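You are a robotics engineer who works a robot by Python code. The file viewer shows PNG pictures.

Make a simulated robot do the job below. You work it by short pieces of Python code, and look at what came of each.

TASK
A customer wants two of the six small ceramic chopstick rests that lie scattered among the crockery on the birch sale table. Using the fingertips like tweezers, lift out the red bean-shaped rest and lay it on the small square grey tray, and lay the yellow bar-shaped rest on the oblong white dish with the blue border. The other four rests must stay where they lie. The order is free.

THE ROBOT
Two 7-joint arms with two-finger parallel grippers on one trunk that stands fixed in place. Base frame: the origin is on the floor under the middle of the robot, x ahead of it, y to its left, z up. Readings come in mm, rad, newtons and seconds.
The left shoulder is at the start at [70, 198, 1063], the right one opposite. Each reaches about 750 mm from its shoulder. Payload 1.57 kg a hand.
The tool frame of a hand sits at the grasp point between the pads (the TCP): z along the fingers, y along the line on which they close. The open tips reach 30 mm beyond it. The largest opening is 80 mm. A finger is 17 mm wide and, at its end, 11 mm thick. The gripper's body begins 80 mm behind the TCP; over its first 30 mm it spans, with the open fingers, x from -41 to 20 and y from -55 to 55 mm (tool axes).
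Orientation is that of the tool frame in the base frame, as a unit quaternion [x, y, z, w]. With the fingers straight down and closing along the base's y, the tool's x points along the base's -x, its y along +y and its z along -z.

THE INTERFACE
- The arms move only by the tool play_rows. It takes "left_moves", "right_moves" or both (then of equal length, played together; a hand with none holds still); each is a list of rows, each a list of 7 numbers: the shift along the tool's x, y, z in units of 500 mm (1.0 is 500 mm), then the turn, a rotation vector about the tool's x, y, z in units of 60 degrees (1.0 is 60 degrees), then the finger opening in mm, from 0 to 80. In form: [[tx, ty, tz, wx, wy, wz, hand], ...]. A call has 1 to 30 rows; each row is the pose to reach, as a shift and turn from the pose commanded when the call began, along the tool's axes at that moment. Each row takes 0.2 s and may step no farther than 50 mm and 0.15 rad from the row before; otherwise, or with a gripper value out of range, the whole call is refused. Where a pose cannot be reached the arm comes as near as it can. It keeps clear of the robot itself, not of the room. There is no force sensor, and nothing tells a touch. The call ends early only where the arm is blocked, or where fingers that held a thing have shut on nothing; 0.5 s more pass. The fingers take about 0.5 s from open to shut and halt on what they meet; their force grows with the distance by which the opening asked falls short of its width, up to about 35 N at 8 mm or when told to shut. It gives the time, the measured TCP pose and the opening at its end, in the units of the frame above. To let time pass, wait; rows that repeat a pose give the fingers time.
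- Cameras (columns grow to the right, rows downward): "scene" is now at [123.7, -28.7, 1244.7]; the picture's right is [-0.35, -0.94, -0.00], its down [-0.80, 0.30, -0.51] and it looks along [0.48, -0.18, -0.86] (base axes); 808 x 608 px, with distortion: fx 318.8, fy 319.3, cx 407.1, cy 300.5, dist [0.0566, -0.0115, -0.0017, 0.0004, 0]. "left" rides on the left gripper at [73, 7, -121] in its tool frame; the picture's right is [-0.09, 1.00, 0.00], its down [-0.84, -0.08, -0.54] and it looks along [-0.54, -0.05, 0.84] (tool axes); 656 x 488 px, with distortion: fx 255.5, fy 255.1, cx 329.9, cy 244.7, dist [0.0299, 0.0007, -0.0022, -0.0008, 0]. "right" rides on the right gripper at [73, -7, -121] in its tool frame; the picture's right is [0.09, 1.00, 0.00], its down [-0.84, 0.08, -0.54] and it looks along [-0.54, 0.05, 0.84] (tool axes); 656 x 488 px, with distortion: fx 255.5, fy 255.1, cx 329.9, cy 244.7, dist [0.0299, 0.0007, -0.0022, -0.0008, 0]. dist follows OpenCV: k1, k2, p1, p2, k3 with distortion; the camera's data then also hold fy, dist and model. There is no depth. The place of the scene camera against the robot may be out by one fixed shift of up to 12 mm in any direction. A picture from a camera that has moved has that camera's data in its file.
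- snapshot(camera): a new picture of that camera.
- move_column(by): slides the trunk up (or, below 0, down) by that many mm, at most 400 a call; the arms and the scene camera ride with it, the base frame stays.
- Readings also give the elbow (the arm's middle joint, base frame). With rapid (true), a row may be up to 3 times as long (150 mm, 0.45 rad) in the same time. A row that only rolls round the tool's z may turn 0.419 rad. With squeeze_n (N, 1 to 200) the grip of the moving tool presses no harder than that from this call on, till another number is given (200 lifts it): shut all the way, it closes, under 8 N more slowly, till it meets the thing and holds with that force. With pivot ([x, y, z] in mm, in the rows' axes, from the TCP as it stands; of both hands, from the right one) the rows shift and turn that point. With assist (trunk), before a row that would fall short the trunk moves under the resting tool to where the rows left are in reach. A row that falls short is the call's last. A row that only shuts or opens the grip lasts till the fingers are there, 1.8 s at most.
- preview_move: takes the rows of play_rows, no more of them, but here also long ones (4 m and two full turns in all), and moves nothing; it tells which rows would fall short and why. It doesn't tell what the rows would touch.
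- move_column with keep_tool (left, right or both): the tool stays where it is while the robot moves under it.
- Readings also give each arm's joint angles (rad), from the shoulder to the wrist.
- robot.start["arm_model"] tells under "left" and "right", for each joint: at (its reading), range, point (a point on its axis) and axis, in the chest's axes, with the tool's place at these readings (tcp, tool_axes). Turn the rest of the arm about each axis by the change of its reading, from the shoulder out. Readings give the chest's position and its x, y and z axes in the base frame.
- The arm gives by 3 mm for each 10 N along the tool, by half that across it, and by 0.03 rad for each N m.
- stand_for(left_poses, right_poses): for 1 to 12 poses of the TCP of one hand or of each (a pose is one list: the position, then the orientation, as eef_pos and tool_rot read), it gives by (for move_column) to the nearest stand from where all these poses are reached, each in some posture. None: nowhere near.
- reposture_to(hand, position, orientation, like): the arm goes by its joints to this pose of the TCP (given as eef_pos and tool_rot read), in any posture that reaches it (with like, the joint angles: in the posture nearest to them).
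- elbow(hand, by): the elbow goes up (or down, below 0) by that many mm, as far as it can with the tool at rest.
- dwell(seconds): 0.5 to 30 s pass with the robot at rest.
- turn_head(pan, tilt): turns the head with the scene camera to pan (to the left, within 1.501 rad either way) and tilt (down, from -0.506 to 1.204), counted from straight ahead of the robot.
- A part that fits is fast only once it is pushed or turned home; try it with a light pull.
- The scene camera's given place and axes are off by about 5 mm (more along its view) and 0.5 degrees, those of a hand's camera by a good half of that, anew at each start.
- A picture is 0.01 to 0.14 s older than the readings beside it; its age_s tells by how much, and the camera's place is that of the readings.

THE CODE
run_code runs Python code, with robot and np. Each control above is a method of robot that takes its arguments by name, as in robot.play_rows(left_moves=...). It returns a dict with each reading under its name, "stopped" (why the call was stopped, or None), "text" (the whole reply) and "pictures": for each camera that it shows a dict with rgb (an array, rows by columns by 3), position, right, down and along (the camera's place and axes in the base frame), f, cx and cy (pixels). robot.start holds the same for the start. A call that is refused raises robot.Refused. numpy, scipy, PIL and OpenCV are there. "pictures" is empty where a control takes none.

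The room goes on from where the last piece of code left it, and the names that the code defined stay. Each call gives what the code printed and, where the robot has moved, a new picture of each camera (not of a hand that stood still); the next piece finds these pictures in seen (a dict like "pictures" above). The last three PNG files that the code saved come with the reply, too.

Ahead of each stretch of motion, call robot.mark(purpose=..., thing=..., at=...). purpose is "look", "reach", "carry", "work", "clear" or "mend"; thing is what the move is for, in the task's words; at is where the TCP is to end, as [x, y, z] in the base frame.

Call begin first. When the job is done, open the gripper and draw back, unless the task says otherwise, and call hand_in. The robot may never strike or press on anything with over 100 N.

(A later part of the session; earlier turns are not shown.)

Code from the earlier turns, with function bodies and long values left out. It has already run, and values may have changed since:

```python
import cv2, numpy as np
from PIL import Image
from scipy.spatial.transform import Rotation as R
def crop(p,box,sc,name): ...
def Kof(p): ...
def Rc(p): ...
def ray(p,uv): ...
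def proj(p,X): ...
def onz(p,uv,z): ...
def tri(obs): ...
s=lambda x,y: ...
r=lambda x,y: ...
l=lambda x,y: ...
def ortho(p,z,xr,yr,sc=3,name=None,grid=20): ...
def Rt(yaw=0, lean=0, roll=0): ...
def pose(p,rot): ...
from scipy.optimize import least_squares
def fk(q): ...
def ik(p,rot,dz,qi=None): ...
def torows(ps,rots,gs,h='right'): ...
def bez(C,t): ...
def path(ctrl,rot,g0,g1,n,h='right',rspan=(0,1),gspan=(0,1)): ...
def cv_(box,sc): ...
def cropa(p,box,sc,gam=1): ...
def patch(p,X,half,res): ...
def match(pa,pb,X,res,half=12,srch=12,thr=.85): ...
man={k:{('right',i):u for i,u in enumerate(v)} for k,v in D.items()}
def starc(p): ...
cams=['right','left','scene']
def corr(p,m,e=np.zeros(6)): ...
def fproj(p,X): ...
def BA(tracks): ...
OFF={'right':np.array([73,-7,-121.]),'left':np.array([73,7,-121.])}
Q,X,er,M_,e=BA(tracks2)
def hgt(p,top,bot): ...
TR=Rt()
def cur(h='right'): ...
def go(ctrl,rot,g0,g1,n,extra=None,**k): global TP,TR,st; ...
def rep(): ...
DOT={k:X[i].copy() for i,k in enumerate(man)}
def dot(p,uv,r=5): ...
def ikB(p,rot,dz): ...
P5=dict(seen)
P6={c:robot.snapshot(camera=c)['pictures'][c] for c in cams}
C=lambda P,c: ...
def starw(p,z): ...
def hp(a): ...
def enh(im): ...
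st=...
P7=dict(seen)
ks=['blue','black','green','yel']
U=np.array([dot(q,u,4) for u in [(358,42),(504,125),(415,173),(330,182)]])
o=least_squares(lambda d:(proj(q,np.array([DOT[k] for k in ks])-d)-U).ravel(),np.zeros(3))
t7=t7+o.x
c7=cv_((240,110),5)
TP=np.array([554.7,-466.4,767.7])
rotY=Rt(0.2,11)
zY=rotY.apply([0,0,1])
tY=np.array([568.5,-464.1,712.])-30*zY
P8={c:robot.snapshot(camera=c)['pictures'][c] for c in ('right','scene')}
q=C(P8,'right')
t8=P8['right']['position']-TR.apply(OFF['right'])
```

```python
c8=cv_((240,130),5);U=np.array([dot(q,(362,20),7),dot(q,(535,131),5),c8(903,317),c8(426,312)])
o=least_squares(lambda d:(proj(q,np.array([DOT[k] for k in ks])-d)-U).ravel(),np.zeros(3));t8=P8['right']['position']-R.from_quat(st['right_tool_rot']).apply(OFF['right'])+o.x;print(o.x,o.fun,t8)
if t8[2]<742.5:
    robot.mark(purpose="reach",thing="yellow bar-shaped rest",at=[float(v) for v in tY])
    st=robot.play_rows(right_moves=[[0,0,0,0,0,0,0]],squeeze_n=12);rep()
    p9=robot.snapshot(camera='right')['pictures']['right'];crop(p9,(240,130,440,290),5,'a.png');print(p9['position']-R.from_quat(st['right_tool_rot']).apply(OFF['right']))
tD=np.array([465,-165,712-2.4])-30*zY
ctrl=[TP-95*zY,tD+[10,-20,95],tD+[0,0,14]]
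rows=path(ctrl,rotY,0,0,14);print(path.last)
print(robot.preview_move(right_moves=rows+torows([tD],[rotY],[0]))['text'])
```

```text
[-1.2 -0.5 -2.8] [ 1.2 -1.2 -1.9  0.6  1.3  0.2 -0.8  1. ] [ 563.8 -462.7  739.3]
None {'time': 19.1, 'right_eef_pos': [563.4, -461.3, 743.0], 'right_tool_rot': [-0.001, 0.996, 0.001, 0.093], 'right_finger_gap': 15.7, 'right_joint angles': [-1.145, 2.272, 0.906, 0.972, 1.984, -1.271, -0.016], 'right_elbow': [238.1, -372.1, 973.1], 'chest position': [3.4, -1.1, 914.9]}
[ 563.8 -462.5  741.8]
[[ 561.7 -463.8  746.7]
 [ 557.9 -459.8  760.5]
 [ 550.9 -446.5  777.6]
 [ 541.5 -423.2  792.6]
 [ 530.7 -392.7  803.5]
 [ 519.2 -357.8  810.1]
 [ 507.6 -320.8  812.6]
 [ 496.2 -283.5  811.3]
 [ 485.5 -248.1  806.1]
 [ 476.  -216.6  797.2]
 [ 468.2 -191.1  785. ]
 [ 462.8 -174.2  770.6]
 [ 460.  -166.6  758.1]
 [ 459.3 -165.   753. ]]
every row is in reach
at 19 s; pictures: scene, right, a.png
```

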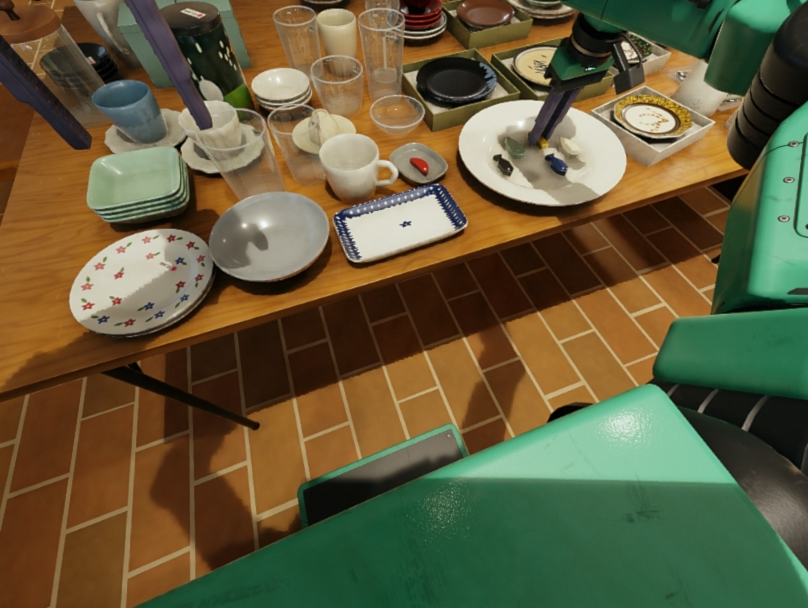

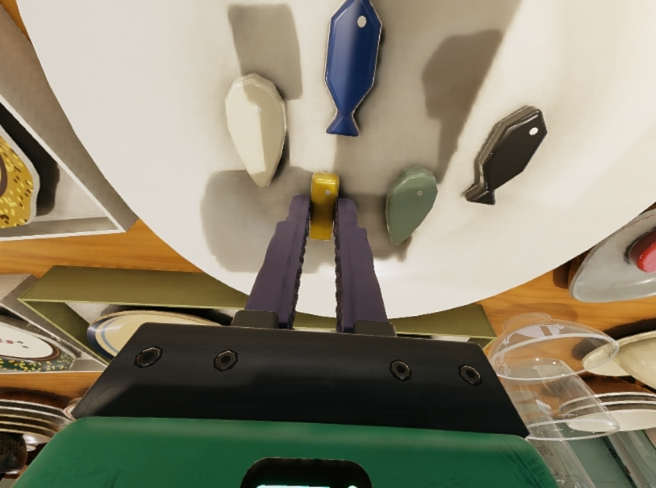

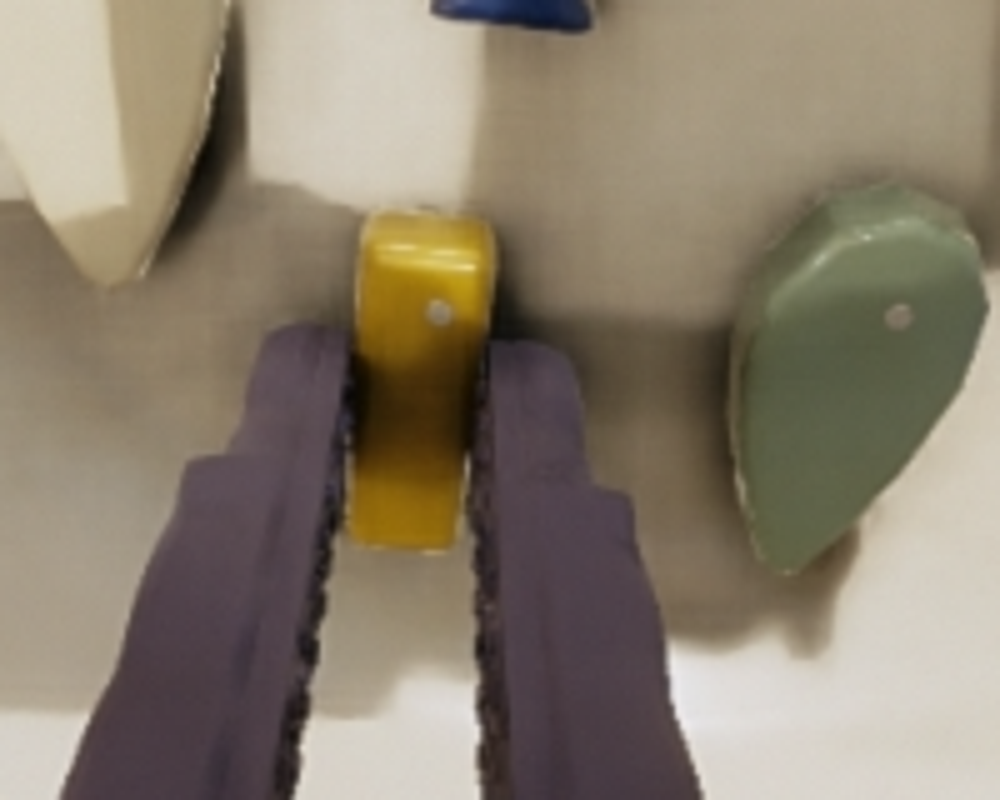

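```python
robot.mark(purpose="carry",thing="yellow bar-shaped rest",at=[float(v) for v in tD])
go(ctrl,rotY,0,0,14)
P10={c:robot.snapshot(camera=c)['pictures'][c] for c in cams}
print(TP,P10['right']['position']-R.from_quat(st['right_tool_rot']).apply(OFF['right']),dot(p9,(328,192),4),dot(P10['right'],(328,192),4))
crop(P10['right'],(240,110,440,270),5,'a.png');crop(P10['scene'],(350,170,470,270),8,'b.png');crop(P10['left'],(100,130,220,220),8,'c.png')
print(tri([(C(P5,'right'),(468.5,48)),(C(P6,'right'),(520.5,51))]+[(Q[k],u) for k,u in man['star'].items()]))
```

```text
None {'time': 22.4, 'right_eef_pos': [460.4, -161.8, 755.0], 'right_tool_rot': [-0.002, 0.995, 0.0, 0.097], 'right_finger_gap': 15.7, 'right_joint angles': [-0.73, 2.36, 0.806, 2.145, 1.826, -1.117, 1.129], 'right_elbow': [209.5, -358.1, 1043.8], 'chest position': [2.3, 1.0, 914.3]}
[ 459.3 -165.   753. ] [ 460.4 -162.   754.1] [327.5 191.9] [327.4 192.1]
(array([ 464.2, -161.2,  706.6]), [0.4, 0.7, 0.2, 0.5, 0.3, 0.4, 0.1, 0.2, 0.2, 0.4, 0.3])
at 22 s; pictures: scene, right, a.png, b.png, c.png
```

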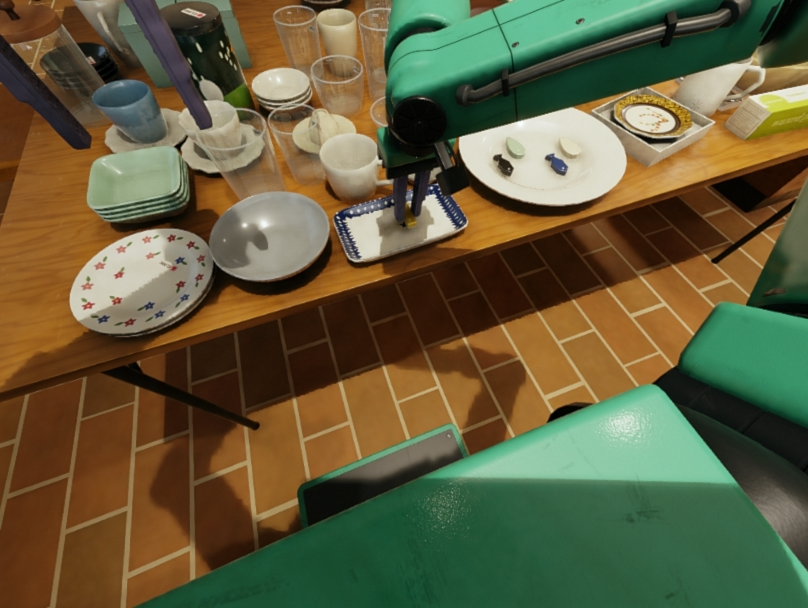

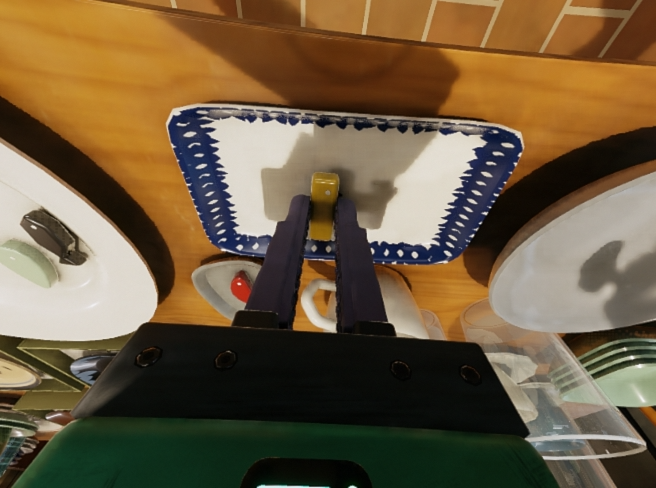

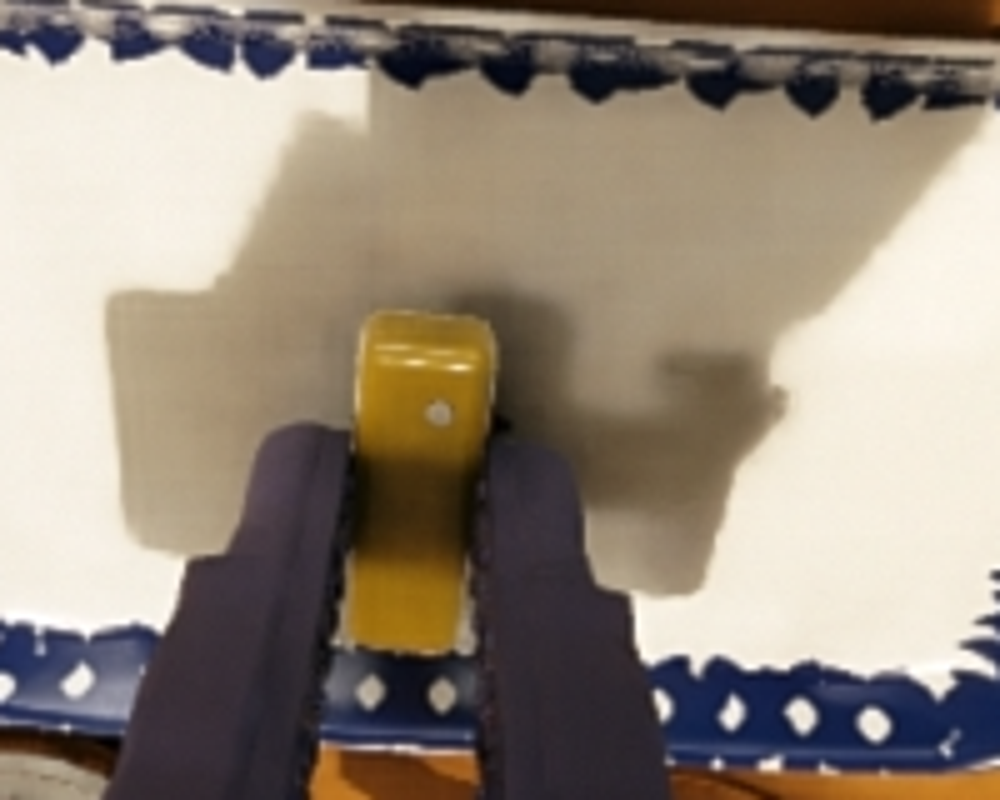

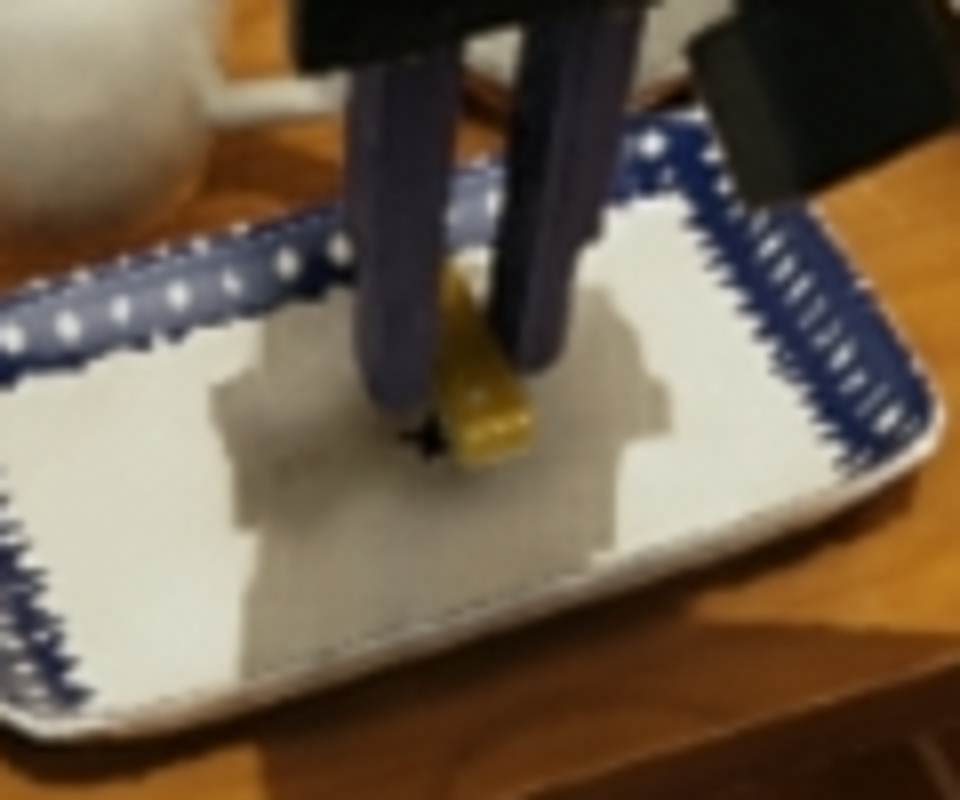

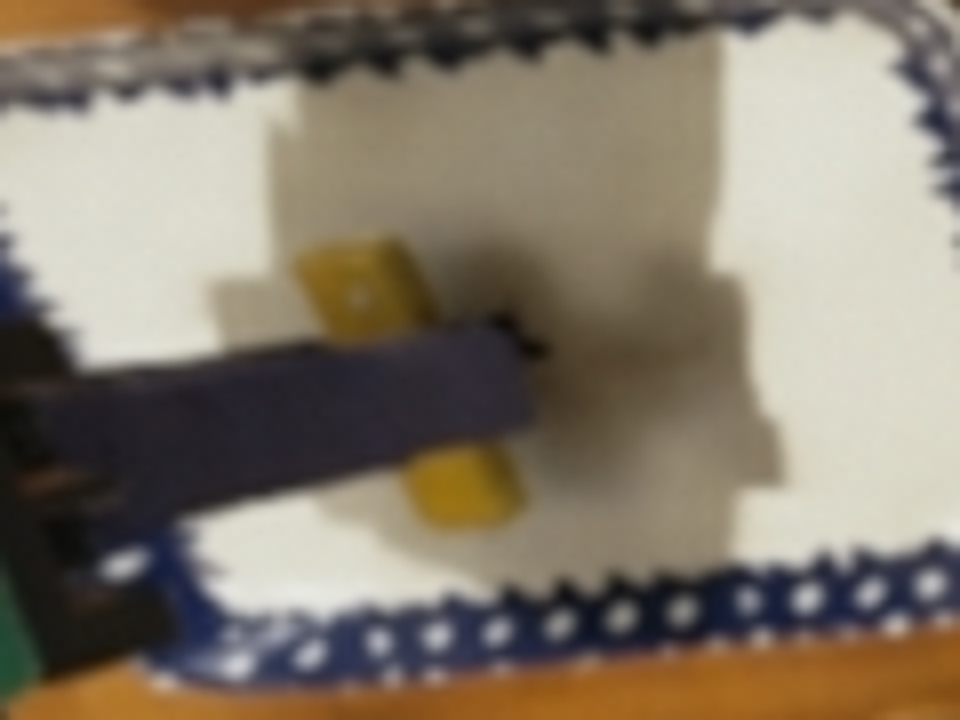

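```python
Xd,_=tri([(C(P10,'right'),(327.4,192.1)),(C(P10,'left'),cv_((100,130),8)(360,295)),(C(P10,'scene'),cv_((350,170),8)(478,395))]);print(Xd,_)
gap=Xd[2]-8.8-706.6;print(gap)
dz=float(np.clip((gap+14.3)/2+.3,13,16))
robot.mark(purpose="carry",thing="yellow bar-shaped rest",at=[460,-162,740])
go([TP-[0,0,dz]],TR,0,0,3)
P11={c:robot.snapshot(camera=c)['pictures'][c] for c in cams}
print(dz,P11['right']['position']-R.from_quat(st['right_tool_rot']).apply(OFF['right']),dot(P11['right'],(328,192),4))
crop(P11['right'],(240,110,440,270),5,'a.png');crop(P11['scene'],(350,170,470,270),8,'b.png');crop(P11['left'],(100,130,220,220),8,'c.png')
```

```text
[ 449.  -160.8  731. ] [0.6, 0.5, 1.0]
15.575394622560566
None {'time': 23.3, 'right_eef_pos': [460.8, -161.2, 742.6], 'right_tool_rot': [-0.002, 0.995, 0.001, 0.097], 'right_finger_gap': 15.7, 'right_joint angles': [-0.756, 2.368, 0.785, 2.15, 1.787, -1.08, 1.147], 'right_elbow': [219.0, -359.2, 1041.6], 'chest position': [0.8, -0.6, 914.3]}
15.237697311280284 [ 460.1 -161.4  741.7] [327.3 192.1]
at 23 s; pictures: scene, right, a.png, b.png, c.png
```

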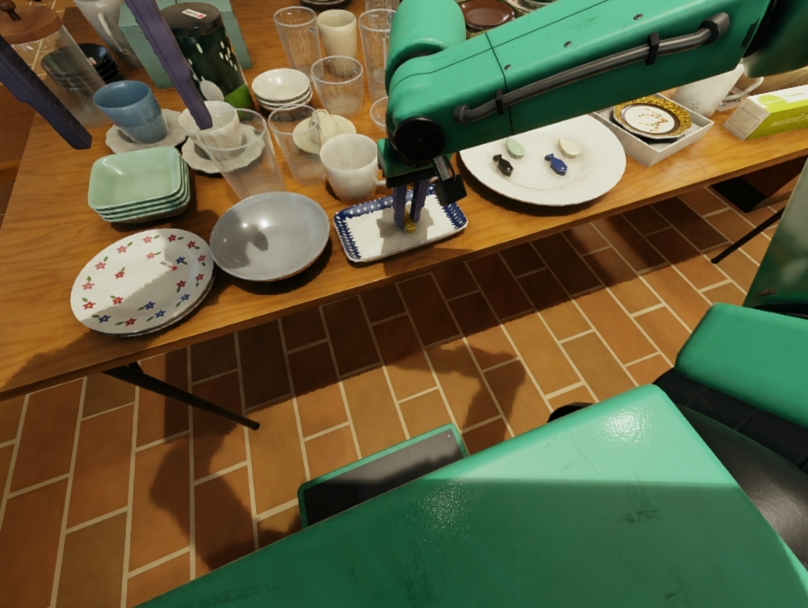

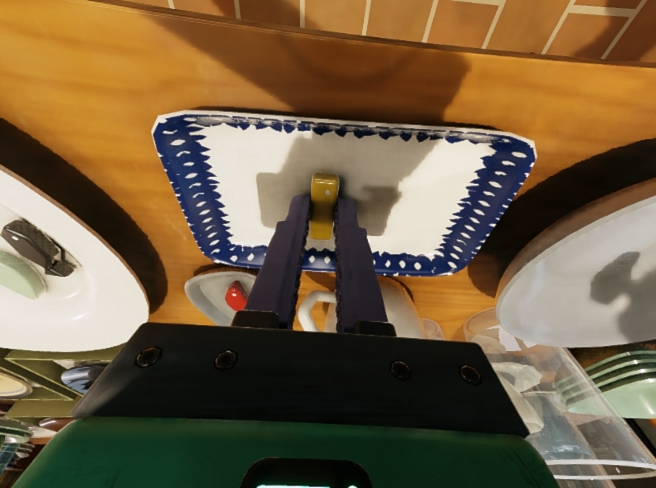

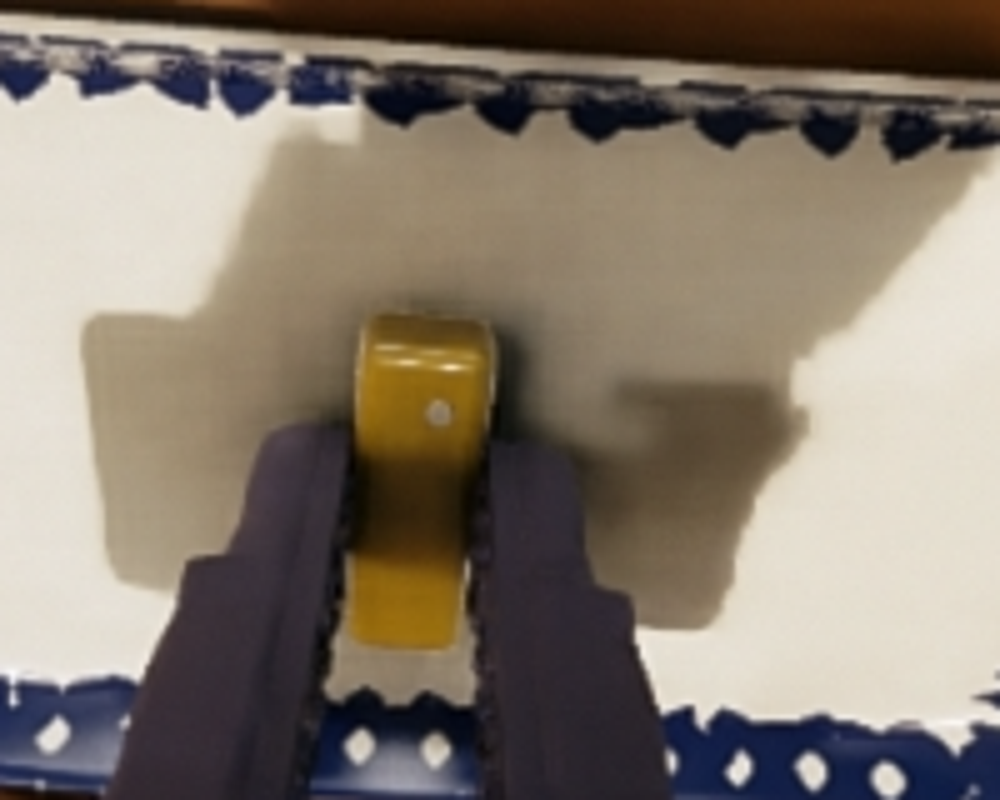

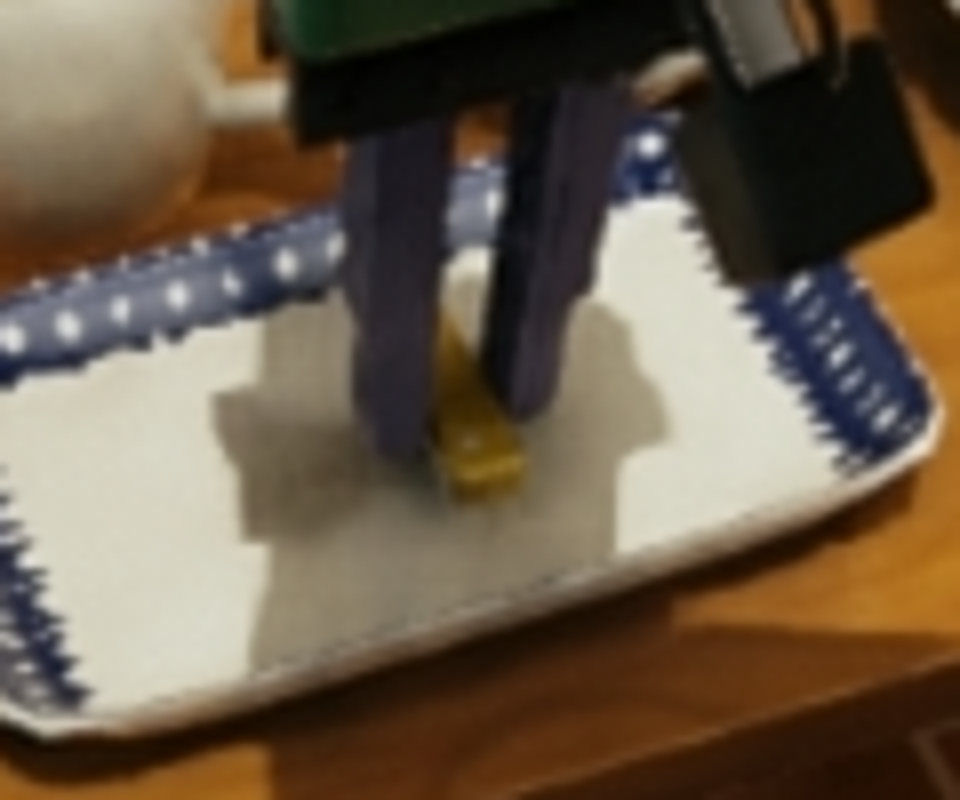

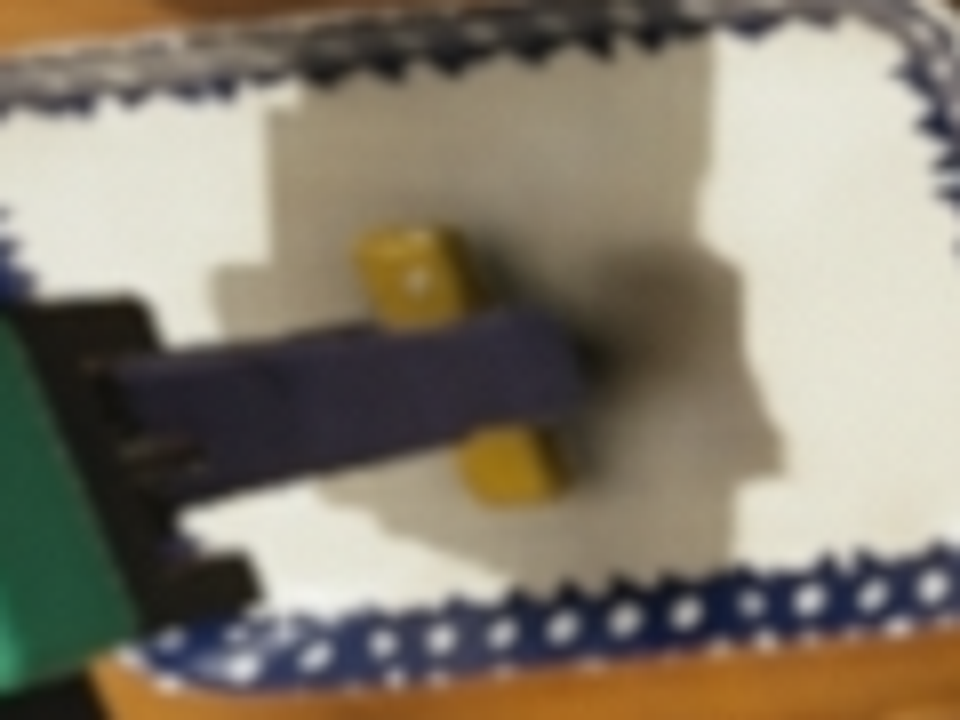

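```python
end=np.array([425,-255,865.])
ctrl=[TP-75*zY,end]
pv=robot.preview_move(right_moves=path(ctrl,TR,32,80,8,gspan=(.3,1)))['text'];print(pv)
if 'every row' in pv:
    robot.mark(purpose="clear",thing="yellow bar-shaped rest",at=[float(v) for v in end])
    st=robot.play_rows(right_moves=[[0,0,-2.5/500,0,0,0,32]]);TP=TP+TR.apply([0,0,-2.5]);rep()
    if st['right_finger_gap']>26: go(ctrl,TR,32,80,8,gspan=(.3,1))
P12={c:robot.snapshot(camera=c)['pictures'][c] for c in cams}
a=ortho(Q[('scene',1)],715,(380,700),(-600,-20),2,None,20);b=ortho(C(P12,'right'),715,(380,700),(-600,-20),2,None,20)
Image.fromarray(np.vstack([a,b])).save('a.png');crop(P12['scene'],(300,90,640,280),4,'b.png')
```

```text
every row is in reach
None {'time': 24.8, 'right_eef_pos': [461.4, -161.3, 740.0], 'right_tool_rot': [-0.001, 0.995, 0.0, 0.097], 'right_finger_gap': 32.3, 'right_joint angles': [-0.756, 2.367, 0.78, 2.152, 1.784, -1.079, 1.147], 'right_elbow': [217.3, -359.1, 1038.3], 'chest position': [3.4, 0.6, 913.5]}
None {'time': 26.9, 'right_eef_pos': [426.0, -253.2, 866.6], 'right_tool_rot': [-0.001, 0.995, 0.001, 0.097], 'right_finger_gap': 80.1, 'right_joint angles': [-0.396, 2.033, 0.833, 2.124, 1.993, -1.525, 0.848], 'right_elbow': [137.6, -414.1, 1025.0], 'chest position': [3.2, 0.3, 913.7]}
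at 27 s; pictures: scene, right, a.png, b.png
```

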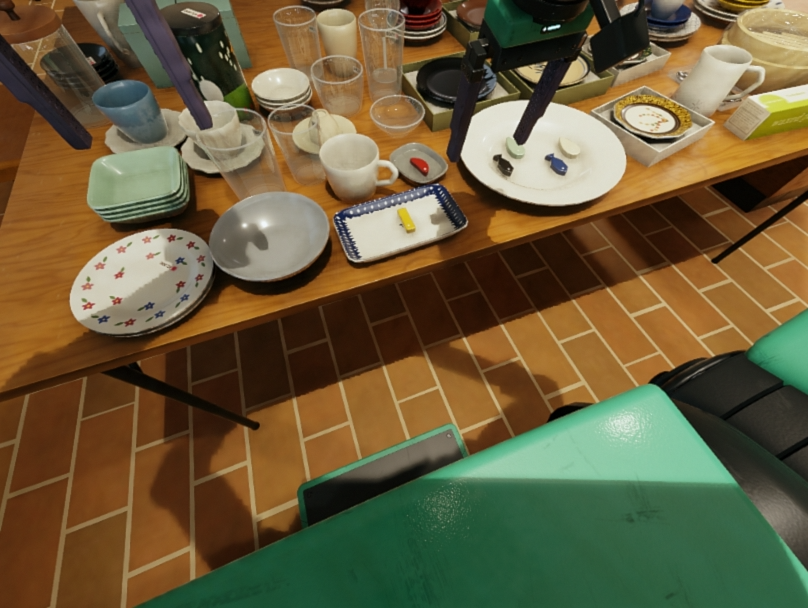

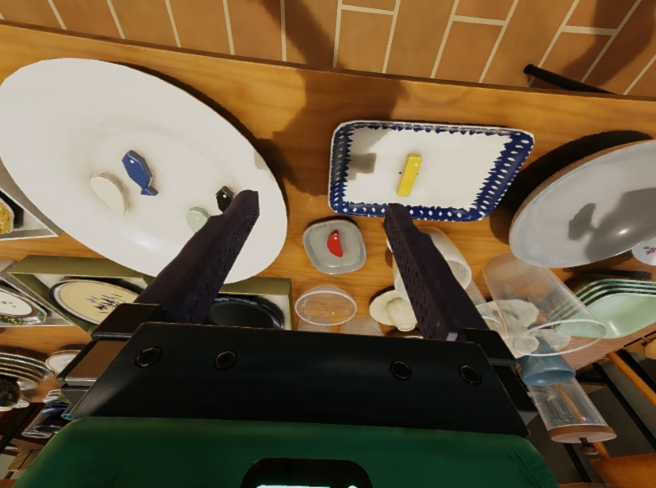

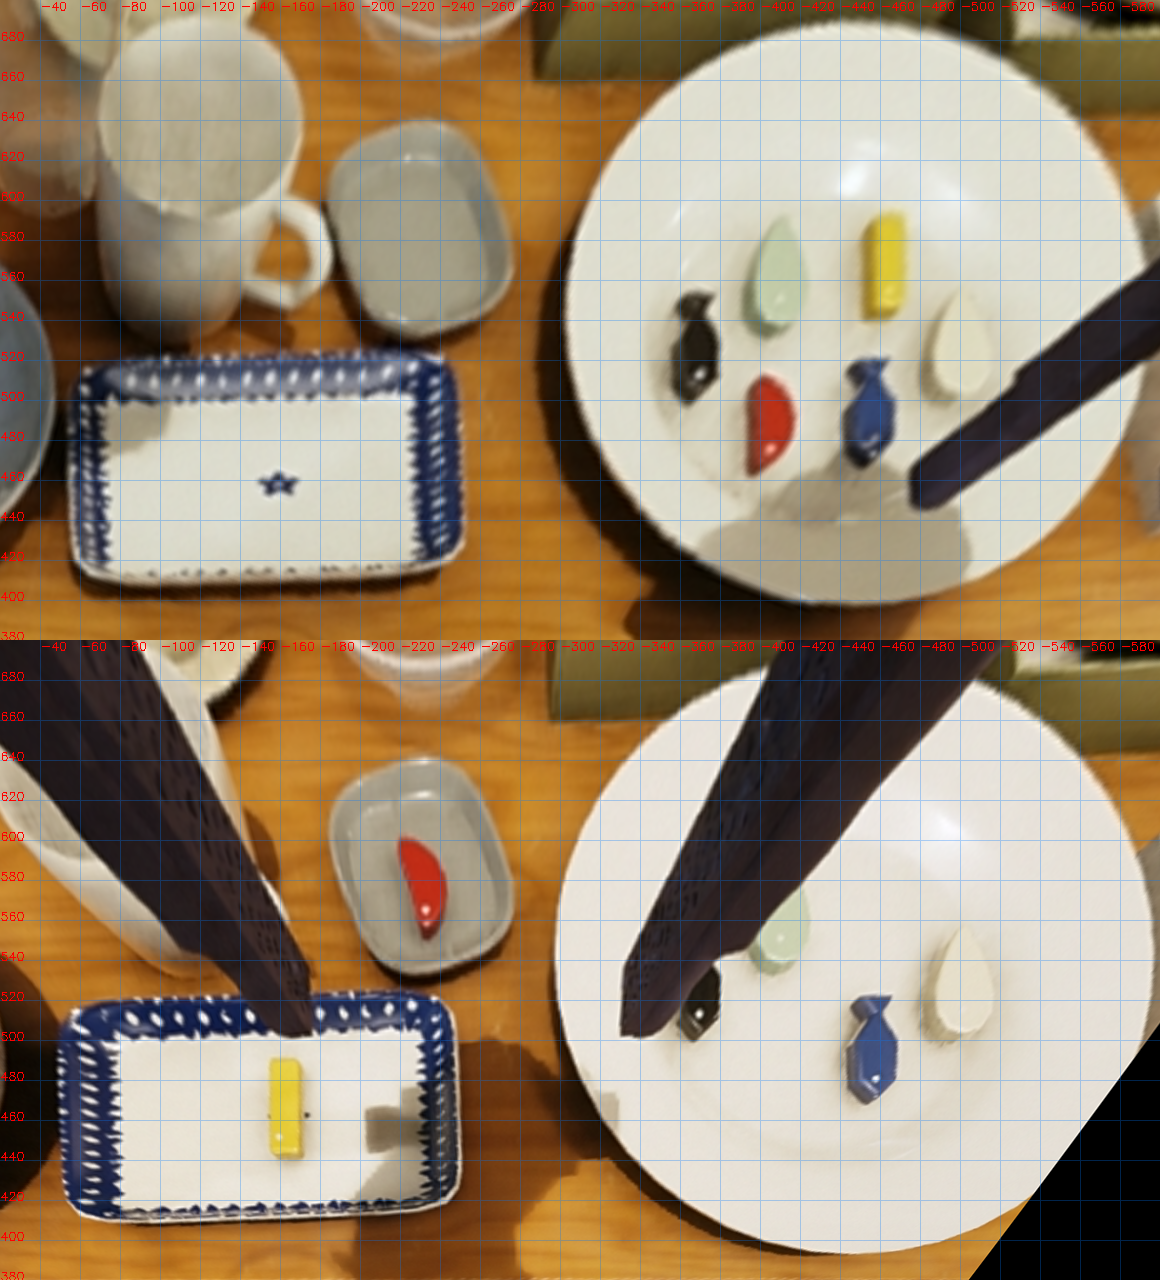

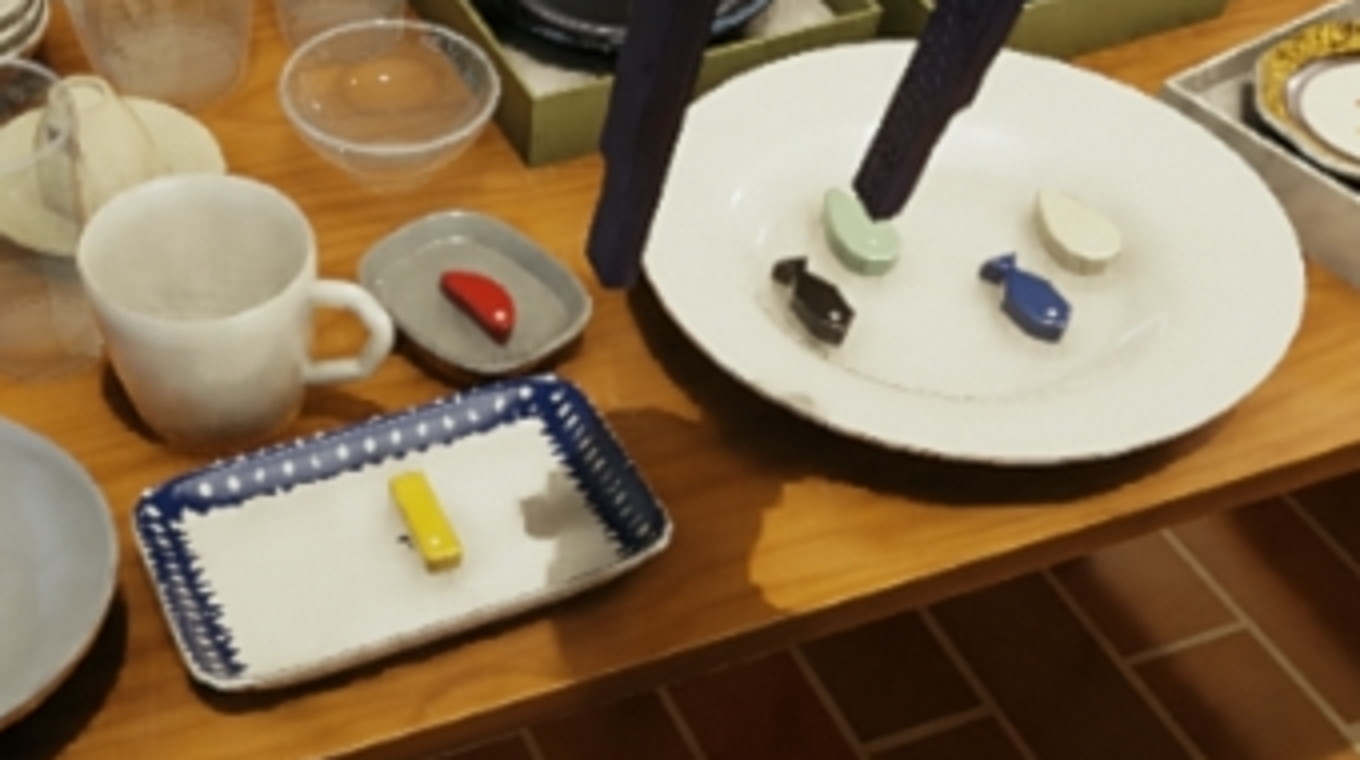

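Request:
hand_in()

```text
Handed in.
```

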